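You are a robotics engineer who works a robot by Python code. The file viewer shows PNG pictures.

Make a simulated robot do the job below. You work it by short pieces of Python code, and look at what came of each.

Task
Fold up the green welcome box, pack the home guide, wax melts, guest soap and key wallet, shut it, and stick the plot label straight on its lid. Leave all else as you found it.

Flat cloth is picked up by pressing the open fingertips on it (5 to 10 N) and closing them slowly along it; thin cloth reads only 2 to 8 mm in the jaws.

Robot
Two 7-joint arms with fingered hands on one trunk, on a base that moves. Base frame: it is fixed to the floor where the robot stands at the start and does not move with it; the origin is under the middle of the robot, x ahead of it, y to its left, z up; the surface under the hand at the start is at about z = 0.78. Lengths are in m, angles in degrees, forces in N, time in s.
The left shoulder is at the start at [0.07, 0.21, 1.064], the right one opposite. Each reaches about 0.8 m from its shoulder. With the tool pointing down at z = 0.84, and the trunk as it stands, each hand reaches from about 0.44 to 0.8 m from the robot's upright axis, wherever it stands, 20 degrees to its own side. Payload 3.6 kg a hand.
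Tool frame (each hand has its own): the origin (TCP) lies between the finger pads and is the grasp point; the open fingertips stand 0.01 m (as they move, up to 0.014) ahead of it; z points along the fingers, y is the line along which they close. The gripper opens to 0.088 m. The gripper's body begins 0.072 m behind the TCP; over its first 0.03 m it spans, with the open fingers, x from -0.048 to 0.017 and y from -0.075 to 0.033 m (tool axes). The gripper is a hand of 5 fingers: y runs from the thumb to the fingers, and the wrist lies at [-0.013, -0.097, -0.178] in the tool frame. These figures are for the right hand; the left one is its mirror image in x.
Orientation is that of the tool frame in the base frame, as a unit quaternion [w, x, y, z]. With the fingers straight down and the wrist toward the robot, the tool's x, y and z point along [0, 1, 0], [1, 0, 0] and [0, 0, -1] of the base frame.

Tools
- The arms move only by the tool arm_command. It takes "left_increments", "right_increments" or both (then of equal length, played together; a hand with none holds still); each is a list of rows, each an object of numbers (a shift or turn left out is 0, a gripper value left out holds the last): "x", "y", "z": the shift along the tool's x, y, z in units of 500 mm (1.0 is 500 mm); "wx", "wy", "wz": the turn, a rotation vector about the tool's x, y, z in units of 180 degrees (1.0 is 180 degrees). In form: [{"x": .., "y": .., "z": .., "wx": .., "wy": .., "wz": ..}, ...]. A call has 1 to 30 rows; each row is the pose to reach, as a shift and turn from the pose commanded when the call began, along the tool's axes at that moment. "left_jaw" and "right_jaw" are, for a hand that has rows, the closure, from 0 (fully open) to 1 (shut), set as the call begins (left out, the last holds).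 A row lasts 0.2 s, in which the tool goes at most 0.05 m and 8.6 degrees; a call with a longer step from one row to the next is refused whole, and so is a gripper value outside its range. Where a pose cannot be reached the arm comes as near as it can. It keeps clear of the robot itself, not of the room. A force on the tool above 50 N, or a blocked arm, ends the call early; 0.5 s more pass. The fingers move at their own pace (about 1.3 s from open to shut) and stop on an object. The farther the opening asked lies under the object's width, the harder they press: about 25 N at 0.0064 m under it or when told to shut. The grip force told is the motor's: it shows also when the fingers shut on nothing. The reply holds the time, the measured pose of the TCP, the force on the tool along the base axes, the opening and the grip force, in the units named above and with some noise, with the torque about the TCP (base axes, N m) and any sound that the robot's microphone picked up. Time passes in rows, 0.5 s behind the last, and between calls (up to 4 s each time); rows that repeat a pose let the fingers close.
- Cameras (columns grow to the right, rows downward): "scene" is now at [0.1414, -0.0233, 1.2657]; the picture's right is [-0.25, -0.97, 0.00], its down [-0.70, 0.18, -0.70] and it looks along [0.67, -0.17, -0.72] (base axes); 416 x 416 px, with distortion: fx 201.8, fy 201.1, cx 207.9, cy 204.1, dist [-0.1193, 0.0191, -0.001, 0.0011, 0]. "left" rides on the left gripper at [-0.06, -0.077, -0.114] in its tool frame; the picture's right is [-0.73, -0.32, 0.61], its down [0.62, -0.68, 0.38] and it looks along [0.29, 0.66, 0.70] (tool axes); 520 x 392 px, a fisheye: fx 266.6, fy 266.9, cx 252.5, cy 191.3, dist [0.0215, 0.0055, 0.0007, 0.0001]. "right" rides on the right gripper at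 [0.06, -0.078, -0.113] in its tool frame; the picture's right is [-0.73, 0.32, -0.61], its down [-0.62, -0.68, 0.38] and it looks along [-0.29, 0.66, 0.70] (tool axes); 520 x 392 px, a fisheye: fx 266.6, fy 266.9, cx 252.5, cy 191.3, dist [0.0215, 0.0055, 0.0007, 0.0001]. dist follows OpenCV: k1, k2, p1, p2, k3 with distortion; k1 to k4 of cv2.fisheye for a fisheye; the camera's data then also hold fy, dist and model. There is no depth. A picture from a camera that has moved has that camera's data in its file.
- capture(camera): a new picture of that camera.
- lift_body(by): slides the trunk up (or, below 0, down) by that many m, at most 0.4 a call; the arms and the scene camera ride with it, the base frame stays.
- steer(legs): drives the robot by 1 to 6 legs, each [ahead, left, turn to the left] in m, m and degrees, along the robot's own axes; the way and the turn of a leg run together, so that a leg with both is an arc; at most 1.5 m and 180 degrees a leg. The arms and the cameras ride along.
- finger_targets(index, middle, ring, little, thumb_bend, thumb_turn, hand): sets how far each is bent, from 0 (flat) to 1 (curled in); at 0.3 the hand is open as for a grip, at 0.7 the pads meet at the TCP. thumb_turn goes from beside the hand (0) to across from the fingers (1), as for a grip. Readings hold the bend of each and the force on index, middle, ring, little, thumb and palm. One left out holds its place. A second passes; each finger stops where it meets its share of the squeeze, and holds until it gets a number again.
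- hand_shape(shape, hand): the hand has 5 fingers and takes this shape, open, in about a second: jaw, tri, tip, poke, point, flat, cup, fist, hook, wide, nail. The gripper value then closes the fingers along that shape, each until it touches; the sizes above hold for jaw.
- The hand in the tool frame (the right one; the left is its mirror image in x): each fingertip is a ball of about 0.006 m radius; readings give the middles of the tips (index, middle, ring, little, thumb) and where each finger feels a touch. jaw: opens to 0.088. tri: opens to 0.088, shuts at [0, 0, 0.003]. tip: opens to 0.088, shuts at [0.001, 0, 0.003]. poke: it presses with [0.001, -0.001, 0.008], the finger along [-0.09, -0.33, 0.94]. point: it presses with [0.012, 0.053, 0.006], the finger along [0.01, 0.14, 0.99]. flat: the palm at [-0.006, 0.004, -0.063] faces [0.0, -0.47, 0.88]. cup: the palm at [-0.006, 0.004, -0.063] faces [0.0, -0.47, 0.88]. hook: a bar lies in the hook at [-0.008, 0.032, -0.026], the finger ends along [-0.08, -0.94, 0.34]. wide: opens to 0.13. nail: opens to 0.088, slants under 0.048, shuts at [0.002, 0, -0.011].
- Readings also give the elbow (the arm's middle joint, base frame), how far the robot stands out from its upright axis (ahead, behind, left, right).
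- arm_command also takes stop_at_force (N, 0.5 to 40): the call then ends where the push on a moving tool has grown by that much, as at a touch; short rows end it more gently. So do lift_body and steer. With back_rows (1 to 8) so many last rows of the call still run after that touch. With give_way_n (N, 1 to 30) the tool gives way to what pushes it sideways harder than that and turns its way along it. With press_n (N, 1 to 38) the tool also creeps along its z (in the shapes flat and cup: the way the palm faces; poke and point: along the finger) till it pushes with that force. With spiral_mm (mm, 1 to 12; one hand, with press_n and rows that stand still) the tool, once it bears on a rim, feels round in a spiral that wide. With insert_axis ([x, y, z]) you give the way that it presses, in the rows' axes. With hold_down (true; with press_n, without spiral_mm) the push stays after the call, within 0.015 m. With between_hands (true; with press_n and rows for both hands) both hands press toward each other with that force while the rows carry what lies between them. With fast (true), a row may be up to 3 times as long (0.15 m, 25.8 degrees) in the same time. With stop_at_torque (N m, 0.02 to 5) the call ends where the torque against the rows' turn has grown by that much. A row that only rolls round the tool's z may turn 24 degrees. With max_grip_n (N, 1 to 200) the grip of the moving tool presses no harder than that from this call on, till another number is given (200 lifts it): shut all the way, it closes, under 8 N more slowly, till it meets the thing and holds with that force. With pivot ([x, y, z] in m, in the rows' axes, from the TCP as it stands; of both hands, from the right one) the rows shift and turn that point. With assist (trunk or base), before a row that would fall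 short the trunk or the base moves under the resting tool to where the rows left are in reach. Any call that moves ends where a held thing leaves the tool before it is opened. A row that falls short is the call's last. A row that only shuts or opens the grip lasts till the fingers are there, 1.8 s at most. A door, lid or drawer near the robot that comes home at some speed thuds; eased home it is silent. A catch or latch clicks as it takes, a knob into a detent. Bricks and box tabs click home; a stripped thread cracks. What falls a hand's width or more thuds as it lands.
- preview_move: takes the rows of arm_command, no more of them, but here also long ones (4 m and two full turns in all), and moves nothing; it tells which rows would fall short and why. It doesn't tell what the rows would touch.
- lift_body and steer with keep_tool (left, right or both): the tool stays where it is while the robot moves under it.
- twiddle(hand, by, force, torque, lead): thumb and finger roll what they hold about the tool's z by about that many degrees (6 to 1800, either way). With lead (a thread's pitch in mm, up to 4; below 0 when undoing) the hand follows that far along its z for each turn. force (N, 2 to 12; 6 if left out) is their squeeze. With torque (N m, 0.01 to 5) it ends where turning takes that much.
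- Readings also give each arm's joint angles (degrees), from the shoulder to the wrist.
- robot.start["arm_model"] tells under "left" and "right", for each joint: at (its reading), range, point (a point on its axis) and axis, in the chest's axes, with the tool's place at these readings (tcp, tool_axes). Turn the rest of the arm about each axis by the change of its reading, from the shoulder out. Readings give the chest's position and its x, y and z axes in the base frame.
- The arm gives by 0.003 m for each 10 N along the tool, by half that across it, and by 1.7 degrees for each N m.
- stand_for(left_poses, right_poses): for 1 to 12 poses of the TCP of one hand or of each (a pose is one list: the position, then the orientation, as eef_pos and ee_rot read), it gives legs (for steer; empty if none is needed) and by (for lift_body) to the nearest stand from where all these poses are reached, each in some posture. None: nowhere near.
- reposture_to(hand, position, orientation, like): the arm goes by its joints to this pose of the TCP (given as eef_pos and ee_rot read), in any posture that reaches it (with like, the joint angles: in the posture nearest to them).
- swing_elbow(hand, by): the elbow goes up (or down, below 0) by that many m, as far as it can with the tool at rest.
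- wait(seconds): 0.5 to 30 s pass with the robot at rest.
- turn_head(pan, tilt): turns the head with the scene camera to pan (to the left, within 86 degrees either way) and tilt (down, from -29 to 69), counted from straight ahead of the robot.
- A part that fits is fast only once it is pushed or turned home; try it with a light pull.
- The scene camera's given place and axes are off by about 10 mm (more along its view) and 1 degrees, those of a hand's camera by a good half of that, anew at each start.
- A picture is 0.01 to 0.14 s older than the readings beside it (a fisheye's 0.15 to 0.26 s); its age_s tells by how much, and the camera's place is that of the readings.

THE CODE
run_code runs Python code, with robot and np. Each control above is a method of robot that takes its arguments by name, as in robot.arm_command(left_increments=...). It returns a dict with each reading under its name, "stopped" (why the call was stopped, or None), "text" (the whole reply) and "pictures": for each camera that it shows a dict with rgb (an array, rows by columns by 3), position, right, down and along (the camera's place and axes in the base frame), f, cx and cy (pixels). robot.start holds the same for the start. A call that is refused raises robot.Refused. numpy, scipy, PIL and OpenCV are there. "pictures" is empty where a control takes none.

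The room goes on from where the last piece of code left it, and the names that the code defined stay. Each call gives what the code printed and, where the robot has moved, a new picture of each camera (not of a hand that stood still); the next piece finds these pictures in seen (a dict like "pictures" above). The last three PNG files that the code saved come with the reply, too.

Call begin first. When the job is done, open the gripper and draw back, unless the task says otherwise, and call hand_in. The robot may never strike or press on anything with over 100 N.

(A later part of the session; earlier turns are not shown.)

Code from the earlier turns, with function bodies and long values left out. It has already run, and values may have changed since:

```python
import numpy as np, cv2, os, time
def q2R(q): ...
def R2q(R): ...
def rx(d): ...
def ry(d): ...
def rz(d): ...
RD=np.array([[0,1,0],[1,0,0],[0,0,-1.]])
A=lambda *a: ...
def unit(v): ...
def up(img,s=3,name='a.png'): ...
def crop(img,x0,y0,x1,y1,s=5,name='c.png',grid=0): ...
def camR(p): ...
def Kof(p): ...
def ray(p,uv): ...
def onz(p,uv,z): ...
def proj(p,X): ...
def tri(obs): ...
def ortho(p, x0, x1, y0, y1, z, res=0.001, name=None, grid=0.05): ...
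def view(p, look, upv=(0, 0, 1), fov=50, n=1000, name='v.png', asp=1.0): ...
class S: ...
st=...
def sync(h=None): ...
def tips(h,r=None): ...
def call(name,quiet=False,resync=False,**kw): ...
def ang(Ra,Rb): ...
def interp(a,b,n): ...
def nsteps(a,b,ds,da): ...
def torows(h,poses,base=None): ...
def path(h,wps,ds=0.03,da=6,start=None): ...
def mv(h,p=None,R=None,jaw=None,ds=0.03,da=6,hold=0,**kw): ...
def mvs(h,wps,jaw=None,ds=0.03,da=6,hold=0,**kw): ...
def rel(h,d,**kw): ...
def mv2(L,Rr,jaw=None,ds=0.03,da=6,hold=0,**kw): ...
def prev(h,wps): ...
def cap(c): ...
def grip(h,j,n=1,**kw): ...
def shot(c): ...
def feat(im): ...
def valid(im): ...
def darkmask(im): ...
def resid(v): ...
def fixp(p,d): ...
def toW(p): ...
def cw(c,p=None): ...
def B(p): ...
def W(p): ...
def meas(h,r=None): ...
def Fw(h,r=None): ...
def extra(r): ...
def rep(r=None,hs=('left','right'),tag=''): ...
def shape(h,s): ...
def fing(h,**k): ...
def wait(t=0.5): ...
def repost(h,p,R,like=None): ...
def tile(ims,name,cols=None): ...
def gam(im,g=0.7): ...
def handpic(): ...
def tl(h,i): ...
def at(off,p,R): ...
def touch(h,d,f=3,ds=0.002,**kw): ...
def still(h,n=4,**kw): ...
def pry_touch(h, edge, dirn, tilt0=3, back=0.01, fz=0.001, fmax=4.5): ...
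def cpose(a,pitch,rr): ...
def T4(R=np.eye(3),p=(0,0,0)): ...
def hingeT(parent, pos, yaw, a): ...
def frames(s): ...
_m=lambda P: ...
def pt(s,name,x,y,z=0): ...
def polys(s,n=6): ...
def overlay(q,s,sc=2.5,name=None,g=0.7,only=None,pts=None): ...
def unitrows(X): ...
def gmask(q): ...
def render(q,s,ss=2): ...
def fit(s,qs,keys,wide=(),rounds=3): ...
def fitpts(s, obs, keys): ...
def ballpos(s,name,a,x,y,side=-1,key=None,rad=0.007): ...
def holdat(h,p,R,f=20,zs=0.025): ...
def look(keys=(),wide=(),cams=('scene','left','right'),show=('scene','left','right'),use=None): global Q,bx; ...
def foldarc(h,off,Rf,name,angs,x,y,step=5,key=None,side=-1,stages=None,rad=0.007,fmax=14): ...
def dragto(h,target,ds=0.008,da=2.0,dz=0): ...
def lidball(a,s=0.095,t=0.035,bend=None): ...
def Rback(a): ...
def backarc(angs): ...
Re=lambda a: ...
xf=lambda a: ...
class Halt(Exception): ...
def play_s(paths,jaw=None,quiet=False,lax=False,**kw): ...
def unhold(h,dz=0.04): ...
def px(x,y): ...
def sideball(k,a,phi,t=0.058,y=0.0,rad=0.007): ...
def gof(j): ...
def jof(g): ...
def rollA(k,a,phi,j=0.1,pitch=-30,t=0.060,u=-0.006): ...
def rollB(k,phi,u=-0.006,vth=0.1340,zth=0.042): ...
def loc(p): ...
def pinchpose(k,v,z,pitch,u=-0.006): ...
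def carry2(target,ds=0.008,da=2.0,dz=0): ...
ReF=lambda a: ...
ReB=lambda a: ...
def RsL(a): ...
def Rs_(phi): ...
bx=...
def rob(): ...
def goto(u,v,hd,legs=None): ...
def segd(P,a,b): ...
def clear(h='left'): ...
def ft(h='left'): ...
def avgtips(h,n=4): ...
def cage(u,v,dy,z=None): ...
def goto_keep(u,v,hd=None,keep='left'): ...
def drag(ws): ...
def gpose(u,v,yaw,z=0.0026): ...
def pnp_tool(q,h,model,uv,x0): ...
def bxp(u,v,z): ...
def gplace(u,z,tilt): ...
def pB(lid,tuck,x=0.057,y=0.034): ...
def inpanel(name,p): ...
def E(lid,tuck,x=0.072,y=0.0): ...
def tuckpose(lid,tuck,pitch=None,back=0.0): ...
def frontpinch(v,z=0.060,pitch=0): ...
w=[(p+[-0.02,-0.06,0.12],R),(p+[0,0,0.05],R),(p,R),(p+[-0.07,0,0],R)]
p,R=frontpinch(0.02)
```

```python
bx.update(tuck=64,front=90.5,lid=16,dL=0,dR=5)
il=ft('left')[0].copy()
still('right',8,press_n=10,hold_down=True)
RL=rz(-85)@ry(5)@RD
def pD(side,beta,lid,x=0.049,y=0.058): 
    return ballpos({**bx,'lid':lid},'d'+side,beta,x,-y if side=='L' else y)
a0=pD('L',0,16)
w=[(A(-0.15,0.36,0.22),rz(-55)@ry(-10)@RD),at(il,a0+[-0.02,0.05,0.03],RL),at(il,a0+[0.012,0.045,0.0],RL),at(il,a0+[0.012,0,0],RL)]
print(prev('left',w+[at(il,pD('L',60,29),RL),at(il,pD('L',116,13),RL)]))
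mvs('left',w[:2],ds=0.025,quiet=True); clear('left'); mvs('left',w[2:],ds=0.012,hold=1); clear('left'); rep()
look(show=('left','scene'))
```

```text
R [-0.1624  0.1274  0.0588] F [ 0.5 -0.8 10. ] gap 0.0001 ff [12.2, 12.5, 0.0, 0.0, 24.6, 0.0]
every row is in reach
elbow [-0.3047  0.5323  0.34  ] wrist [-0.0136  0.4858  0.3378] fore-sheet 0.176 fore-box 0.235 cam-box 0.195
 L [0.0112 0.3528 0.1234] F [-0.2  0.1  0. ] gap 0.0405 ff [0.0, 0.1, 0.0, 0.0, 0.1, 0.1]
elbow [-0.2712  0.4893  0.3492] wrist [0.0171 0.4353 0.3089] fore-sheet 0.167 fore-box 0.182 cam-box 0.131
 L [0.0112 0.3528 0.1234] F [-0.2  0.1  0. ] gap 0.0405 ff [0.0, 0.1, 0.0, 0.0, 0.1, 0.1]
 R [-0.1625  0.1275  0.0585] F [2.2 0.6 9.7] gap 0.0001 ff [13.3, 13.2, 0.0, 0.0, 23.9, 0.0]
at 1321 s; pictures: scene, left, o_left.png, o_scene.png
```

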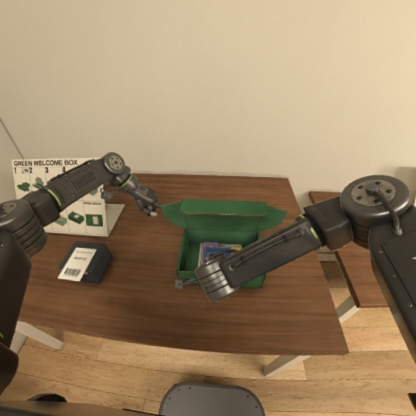

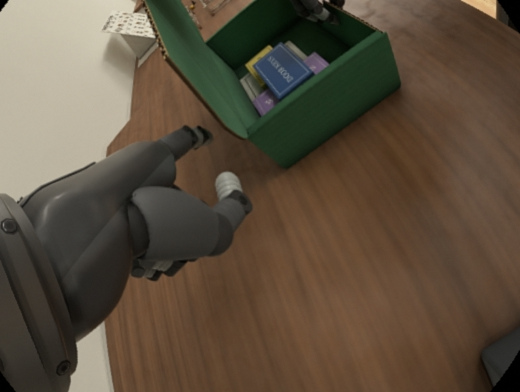

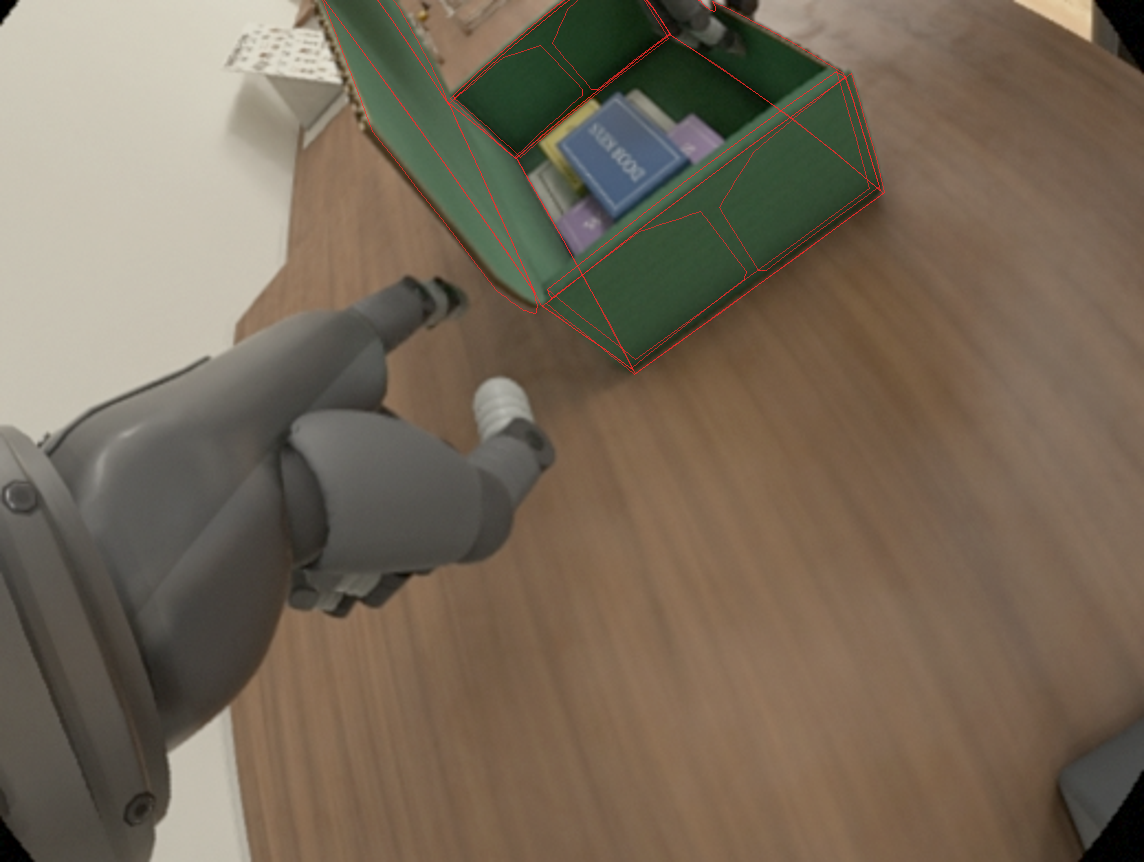

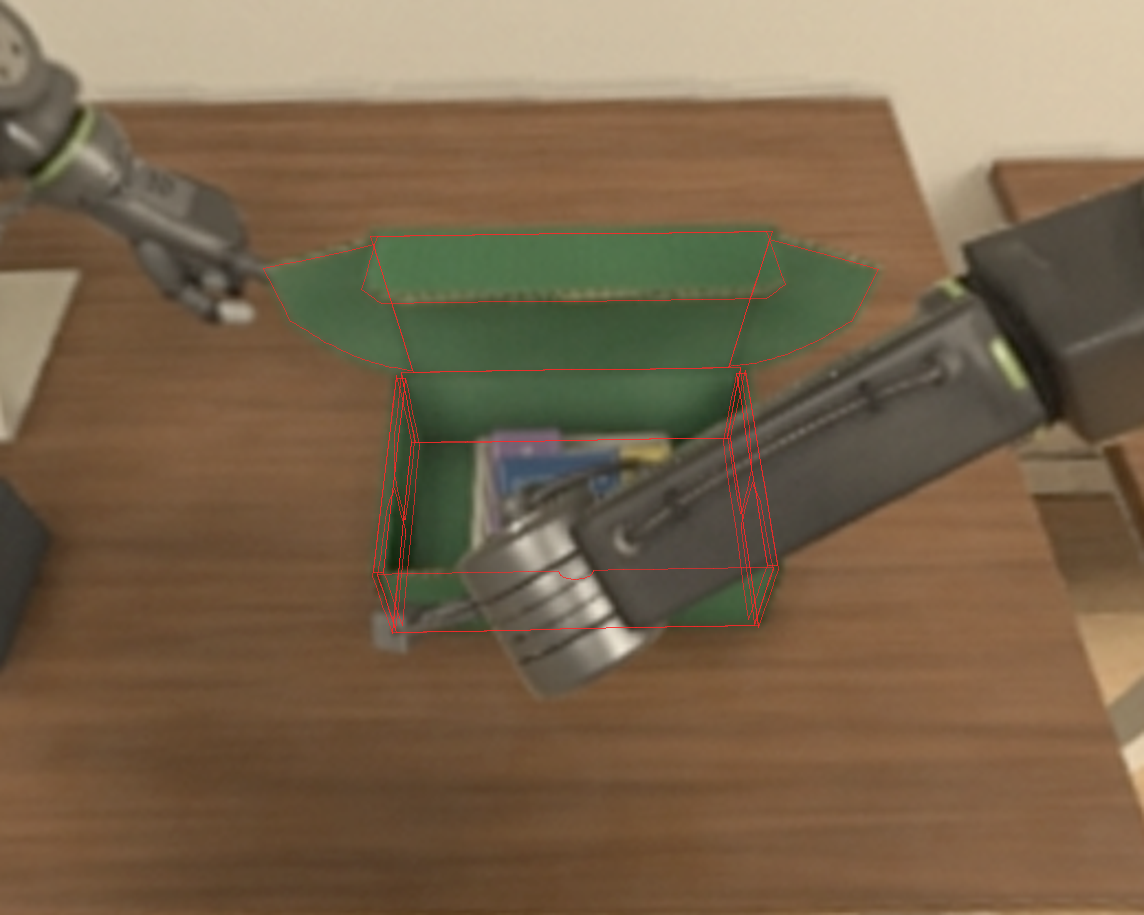

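```python
mvs('left',[at(il,pD('L',b,l),RL) for b,l in [(0,16),(10,21),(20,26),(35,30),(45,30),(55,29)]],ds=0.004,hold=1,stop_at_force=8); rep()
bx.update(dL=50,lid=29)
look(keys=('lid','dL','yaw','u','v'),use=('left','scene'),show=('left','scene','right'))
def inpanel(name,p): return (np.linalg.inv(frames(bx)[name])@np.r_[p,1])[:3]
print(inpanel('dL',tips('left')[0]))
```

```text
L [-0.052   0.3385  0.1021] F [-0.4 -0.2  0.6] gap 0.0392 ff [0.1, 0.1, 0.1, 0.0, 0.0, 0.0]
 R [-0.1621  0.1274  0.0583] F [ 2.4 -0.6 10.3] gap 0.0001 ff [12.4, 12.9, 0.0, 0.0, 23.5, 0.0]
fit 2614 {'lid': 16.0, 'dL': 25.5, 'yaw': -0.3, 'u': -0.0808, 'v': 0.107}
[ 0.0557 -0.0489  0.0331]
at 1326 s; pictures: scene, left, o_left.png, o_scene.png, o_right.png
```

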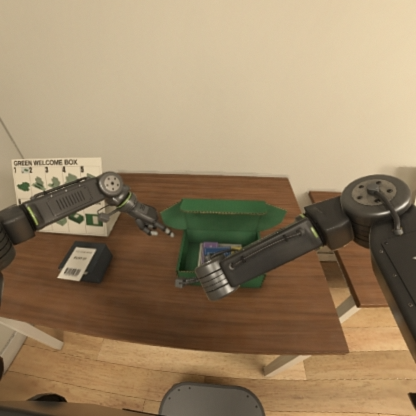

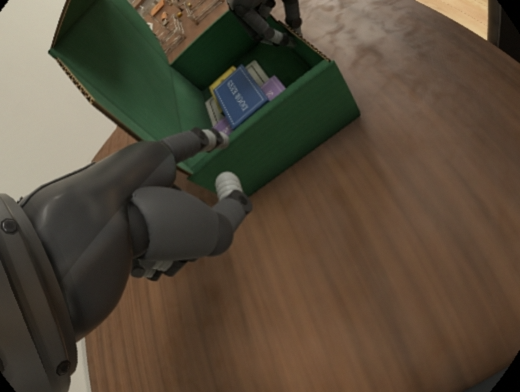

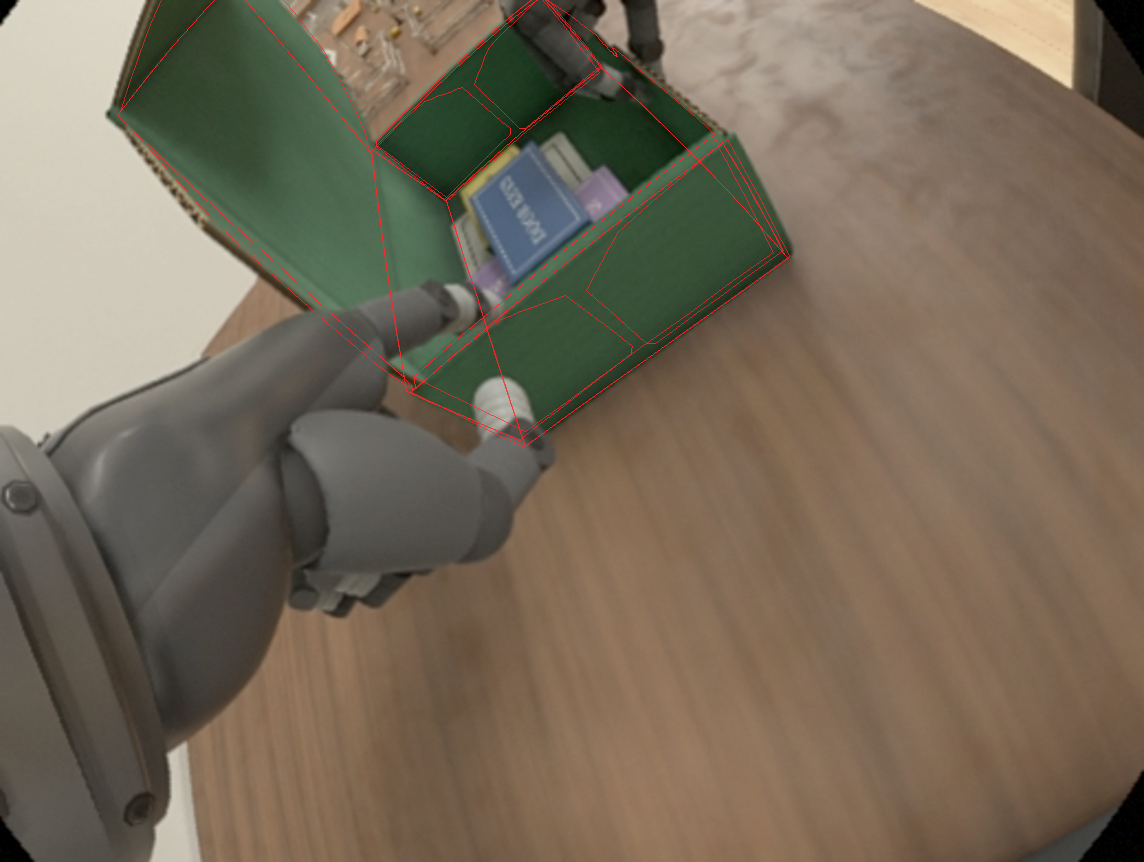

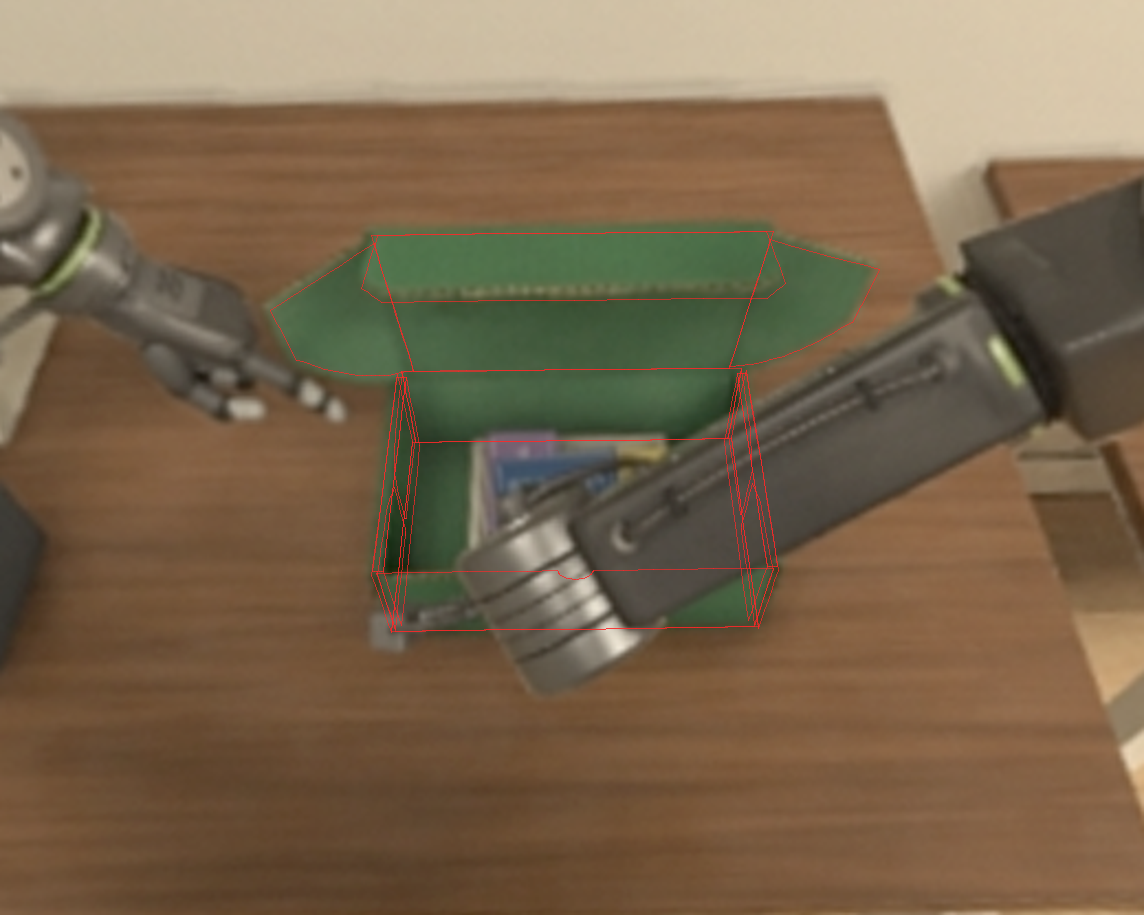

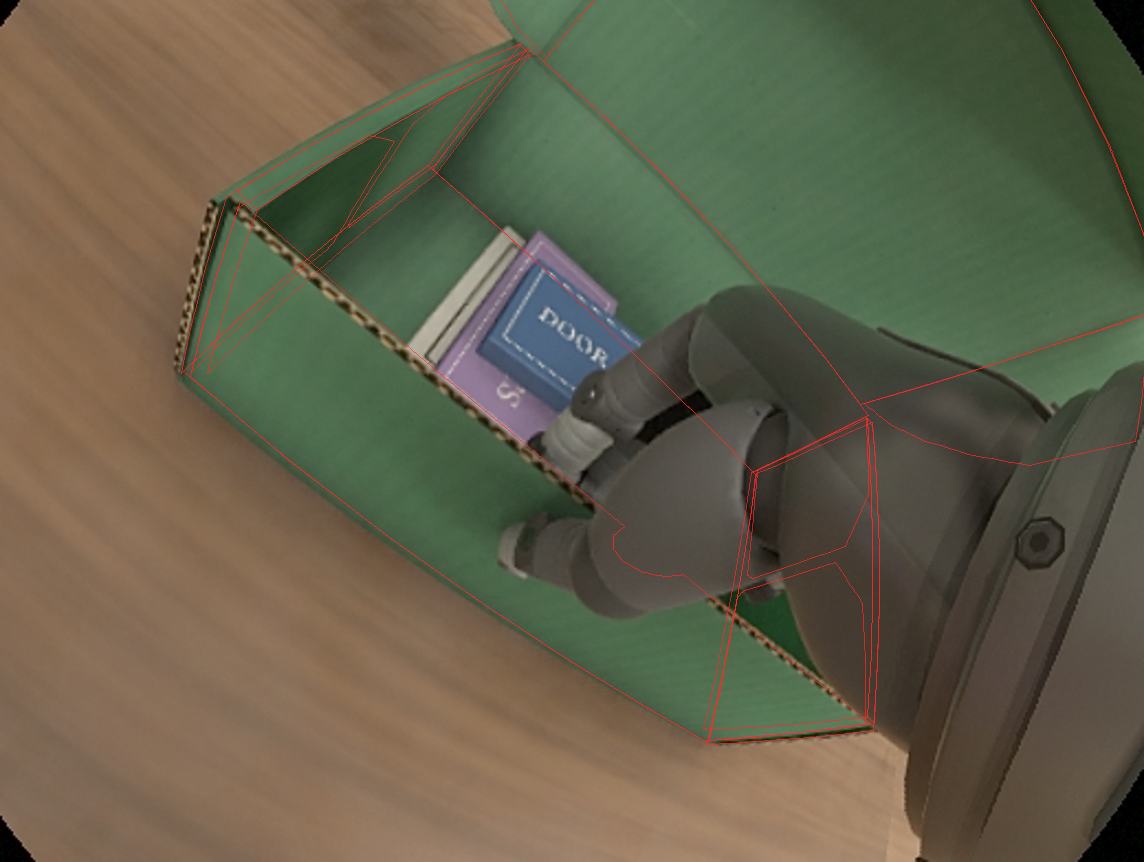

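```python
bx.update(u=-0.081,v=0.109,yaw=0.2,lid=16,dL=25)
sync('left'); rel('left',[0,0.055,0.02],ds=0.012,quiet=True)
XD,YD=0.048,0.070
a0=pD('L',8,16,XD,YD)
mvs('left',[at(il,a0+[0,0.045,0.0],RL),at(il,a0,RL)],ds=0.012,quiet=True)
for seq in ([(25,17),(35,20),(45,22),(55,22),(65,22)],[(75,20),(85,18),(95,16)]):
    mvs('left',[at(il,pD('L',b,l,XD,YD),RL) for b,l in seq],ds=0.004,hold=1,stop_at_force=8); rep()
    if st.r['stopped'] or st.r['left_finger forces'][0]<1: break
bx.update(dL=seq[-1][0]-4,lid=seq[-1][1])
look(keys=('lid','dL'),show=('left','scene','right'))
print(inpanel('dL',tips('left')[0]))
```

```text
L [-0.0541  0.332   0.1176] F [0.4 2.5 0. ] gap 0.0369 ff [2.4, 0.0, 0.1, 0.1, 0.1, 0.0]
 R [-0.1618  0.1272  0.0571] F [ 1.4 -0.6 10. ] gap 0.0001 ff [13.2, 13.0, 0.0, 0.1, 24.5, 0.0]
 L [-0.0551  0.3076  0.1222] F [-0.5  1.7 -1.4] gap 0.0354 ff [1.6, 0.1, 0.0, 0.0, 0.0, 0.0]
 R [-0.1619  0.1271  0.0571] F [1.2 0.2 9.1] gap 0.0001 ff [13.3, 13.1, 0.0, 0.0, 24.4, 0.0]
fit 16874 {'lid': 16.2, 'dL': 86.8}
[ 0.043  -0.0604 -0.0079]
at 1336 s; pictures: scene, left, o_left.png, o_scene.png, o_right.png
```

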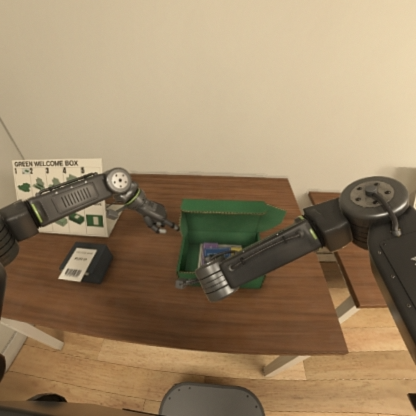

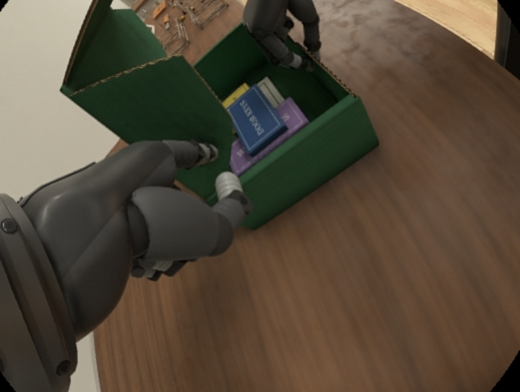

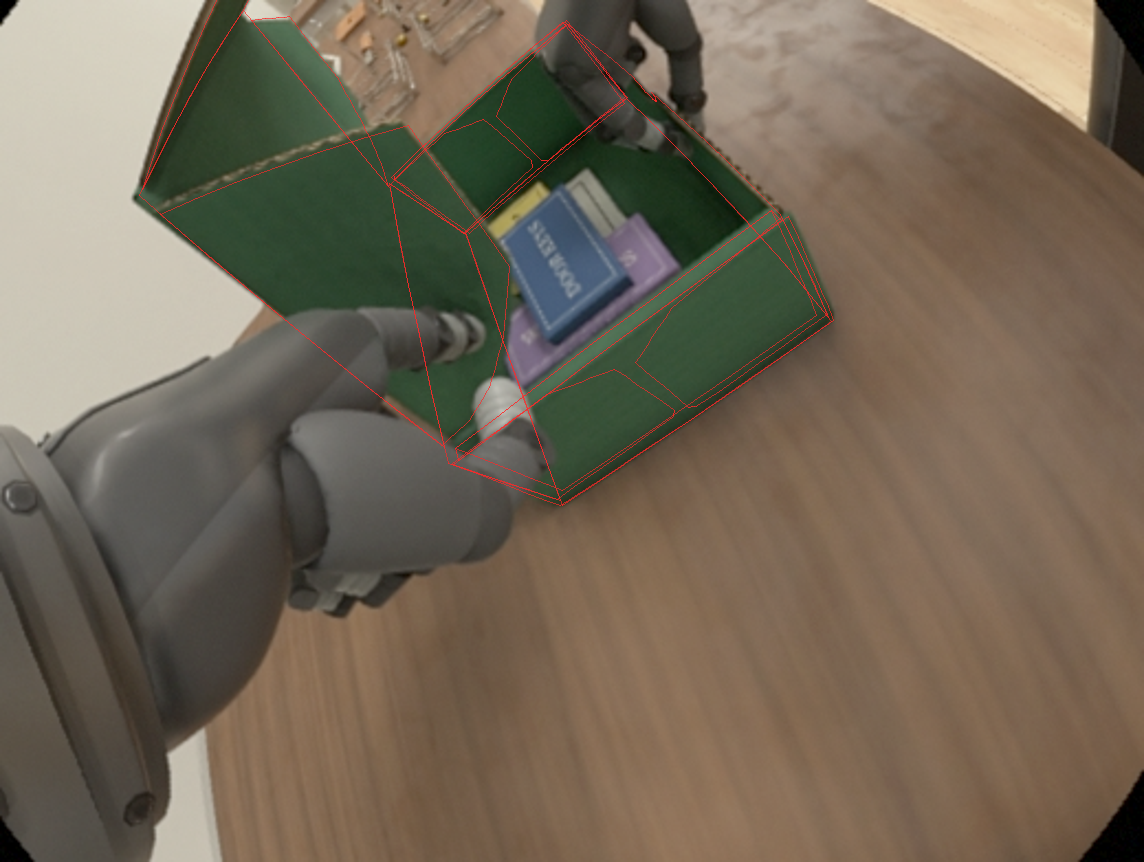

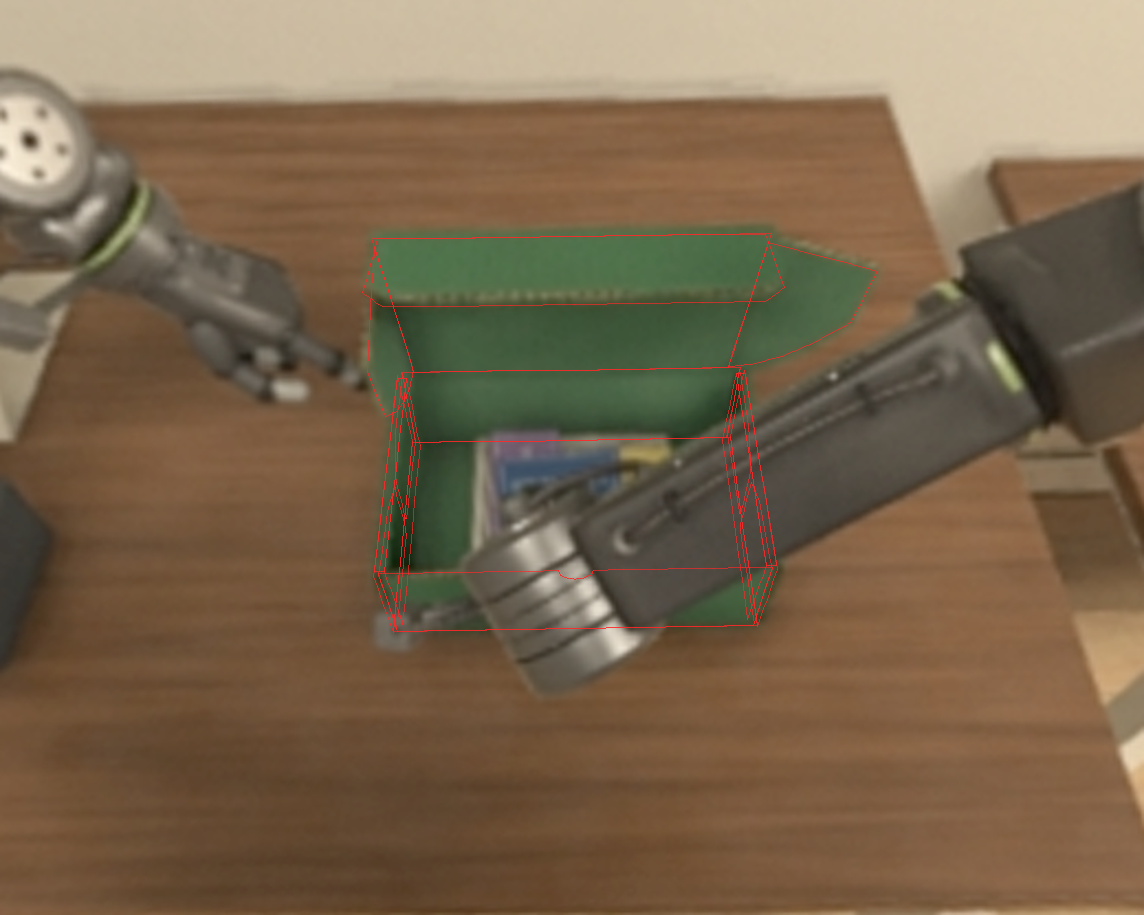

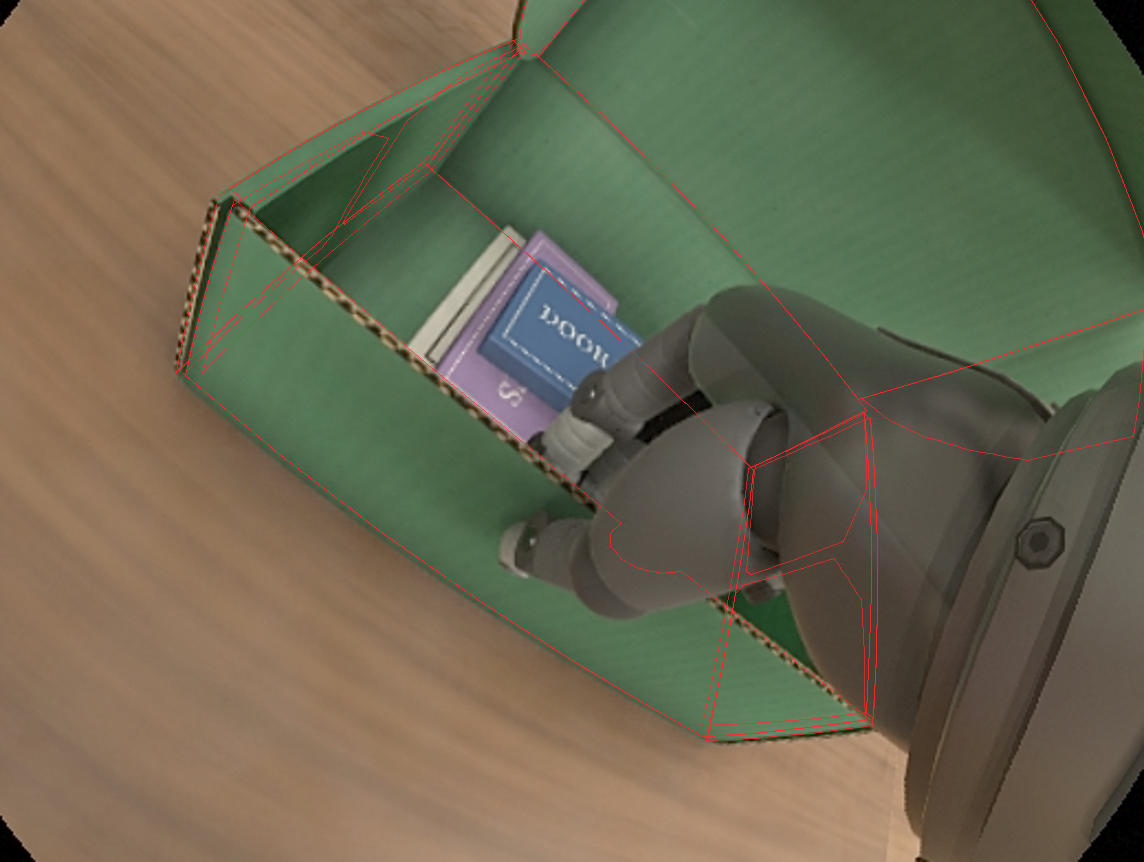

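```python
il2=ft('left')[0].copy(); print(il2)
mvs('left',[at(il2,pD('L',b,l,0.046,0.066),RL) for b,l in [(97,16),(106,15),(115,14)]],ds=0.004,hold=2,stop_at_force=8); rep()
bx.update(dL=113,lid=14); look(keys=('lid','dL'),use=('left',),show=('left',)); print(inpanel('dL',tips('left')[0]))
import shutil; shutil.copy('o_left.png','o_left_a.png')
sync('left'); rel('left',[0,0.06,0.005],ds=0.005,hold=2,quiet=True); wait(0.5)
bx.update(dL=85); look(keys=('lid','dL'),use=('left','scene'),show=('left','scene'))
```

```text
[-0.0031  0.0738 -0.0128]
 L [-0.0561  0.2826  0.129 ] F [-0.9  1.   0.6] gap 0.0429 ff [1.4, 0.0, 0.0, 0.1, 0.0, 0.0]
 R [-0.1619  0.1269  0.0571] F [ 2.9 -0.3  9.2] gap 0.0001 ff [13.3, 12.5, 0.0, 0.0, 23.8, 0.0]
fit 2659 {'lid': 4.8, 'dL': 113.0}
[ 0.0575 -0.0669  0.0012]
fit 3855 {'lid': 3.0, 'dL': 75.2}
at 1344 s; pictures: scene, left, o_left_a.png, o_left.png, o_scene.png
```

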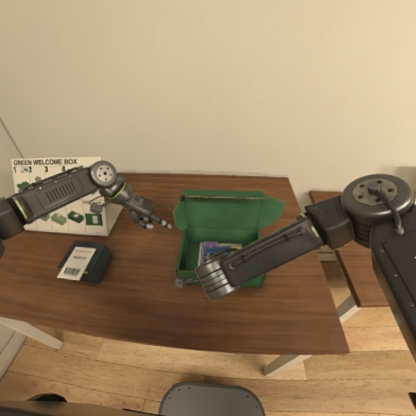

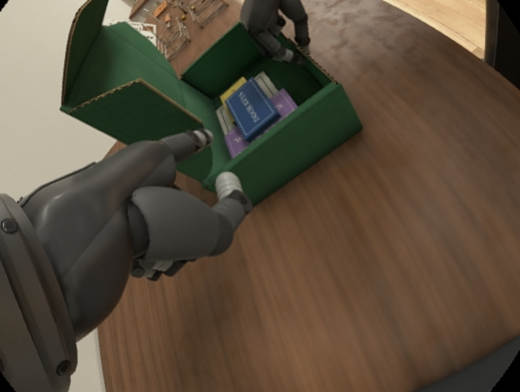

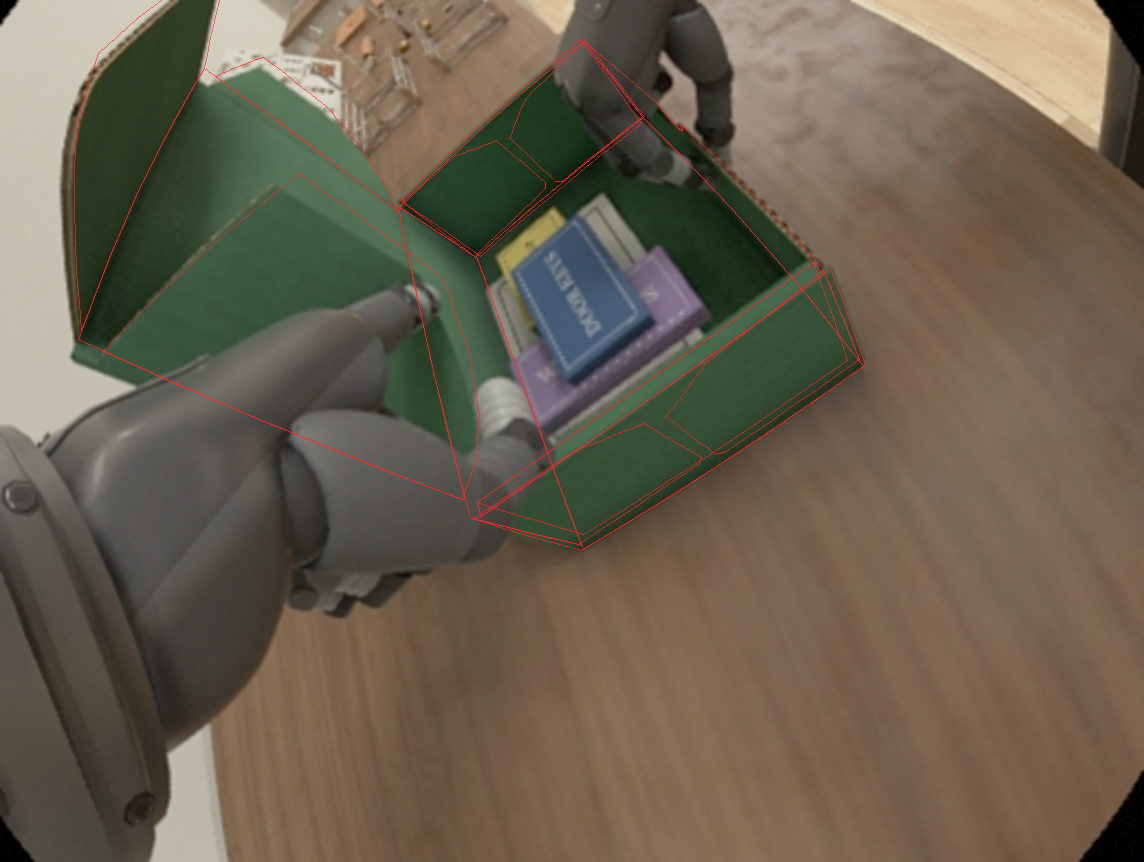

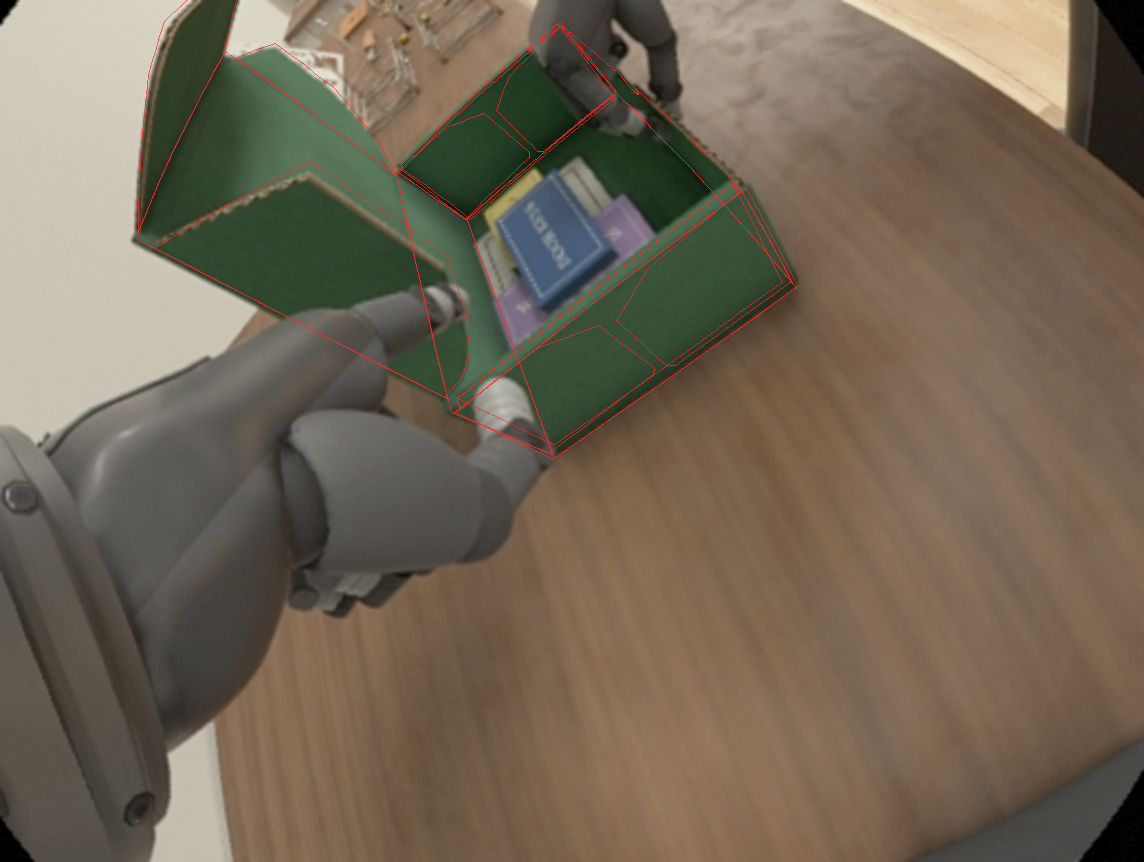

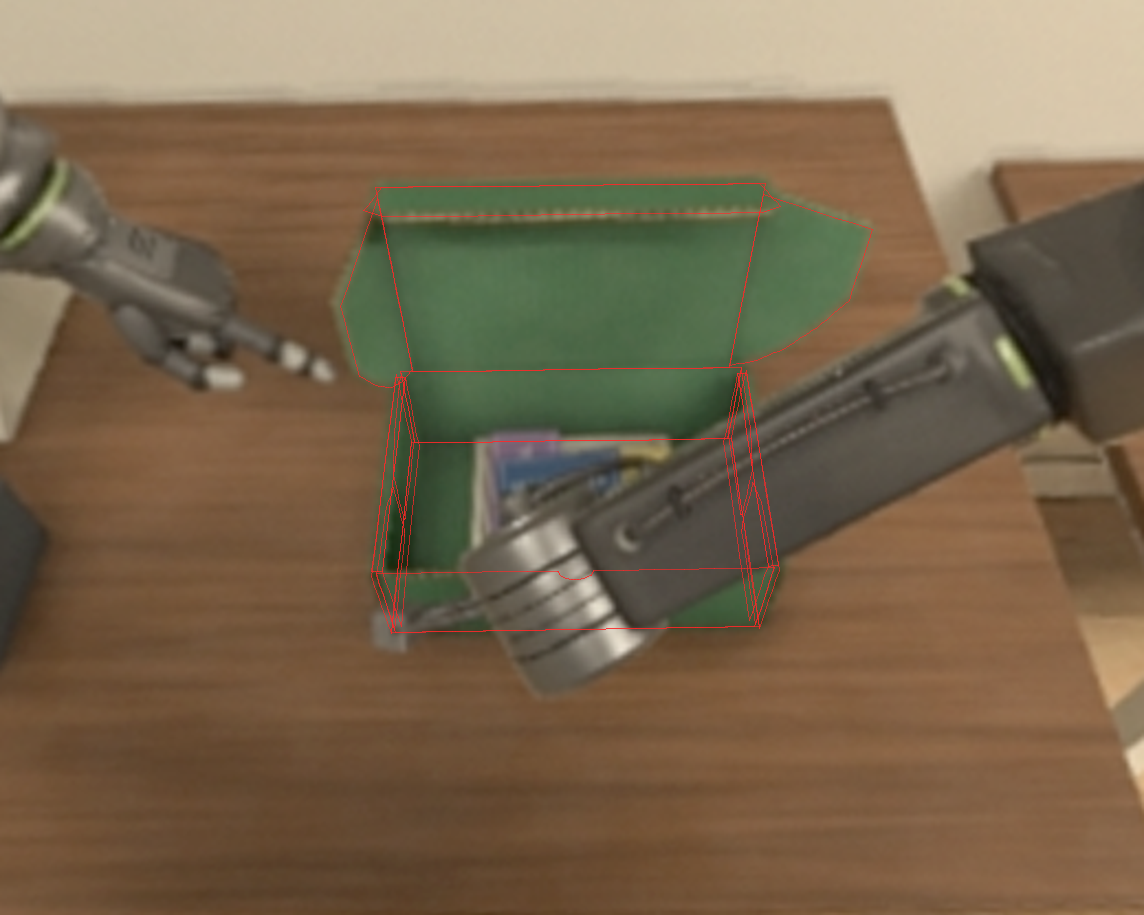

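```python
bx.update(dL=73,lid=3)
RL2=rz(-58)@ry(0)@RD
il=ft('left')[0].copy()
mv('left',*at(il,pD('L',58,3,0.046,0.078),RL2),ds=0.01,quiet=True)
mvs('left',[at(il,pD('L',b,l,0.046,0.078),RL2) for b,l in [(73,3),(90,3),(105,2),(118,1),(131,-1)]],ds=0.004,hold=2,stop_at_force=8); rep()
bx.update(dL=128,lid=-1); look(keys=('lid',),use=('left','scene'),show=('left','scene')); print(inpanel('dL',tips('left')[0]))
```

```text
L [-0.0641  0.2713  0.1408] F [-1.2  0.5 -0.1] gap 0.0361 ff [1.6, 0.0, 0.0, 0.1, 0.0, 0.0]
 R [-0.1628  0.1266  0.0582] F [ 1.9 -0.6  9.6] gap 0.0001 ff [11.3, 12.8, 0.0, 0.1, 23.6, 0.0]
fit 5609 {'lid': 0.2}
[ 0.0409 -0.0731 -0.007 ]
at 1350 s; pictures: scene, left, o_left.png, o_scene.png
```

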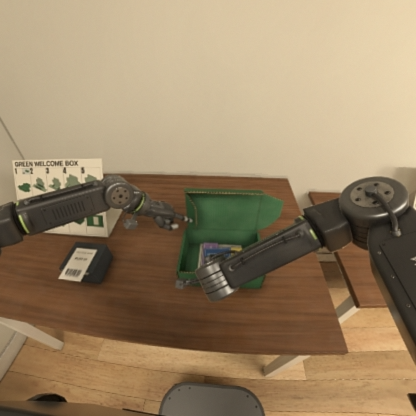

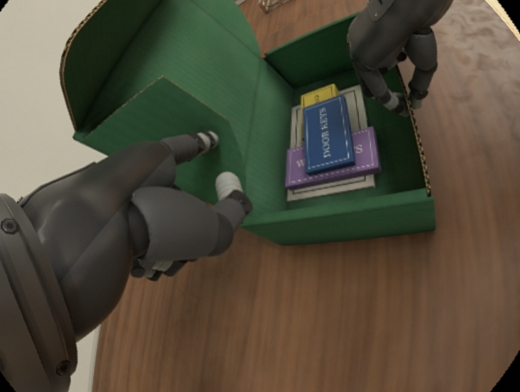

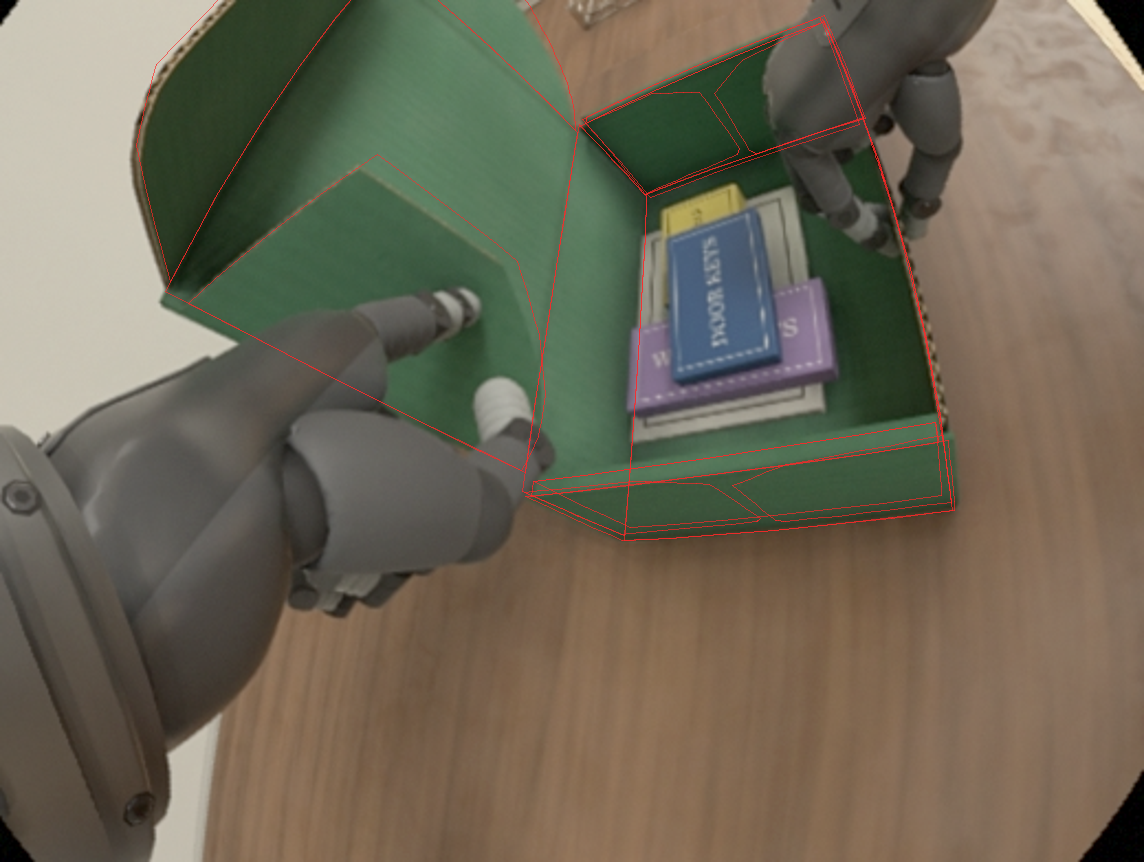

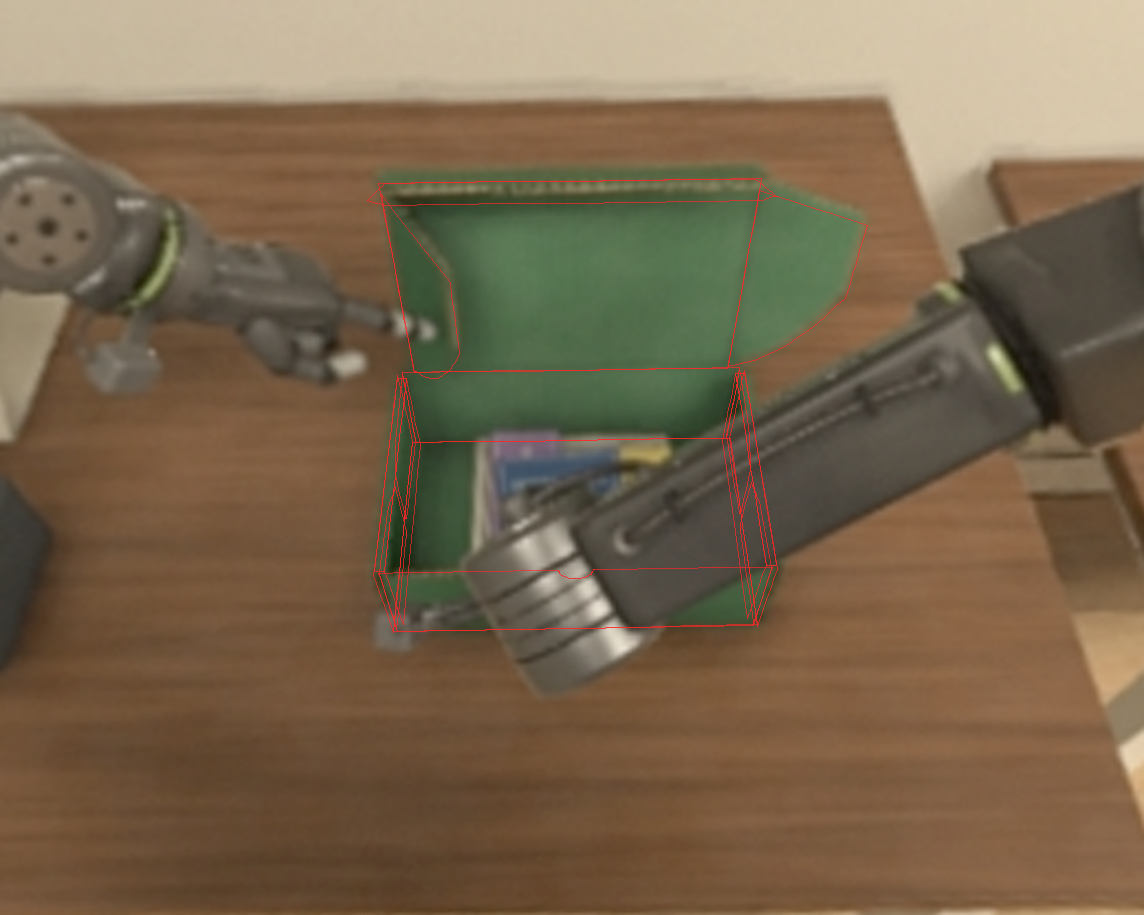

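```python
sync('left')
mvs('left',[at(il,pD('L',b,2,0.046,0.078),RL2) for b in (110,90,70)]+[at(il,pD('L',70,2,0.046,0.078)+[-0.02,0.04,0.02],RL2)],ds=0.006,hold=2,quiet=True); wait(0.5)
bx.update(dL=86,lid=3); look(keys=('lid','dL'),use=('scene',),show=('left','scene'))
```

```text
fit 1504 {'lid': 1.8, 'dL': 94.8}
at 1356 s; pictures: scene, left, o_left.png, o_scene.png
```

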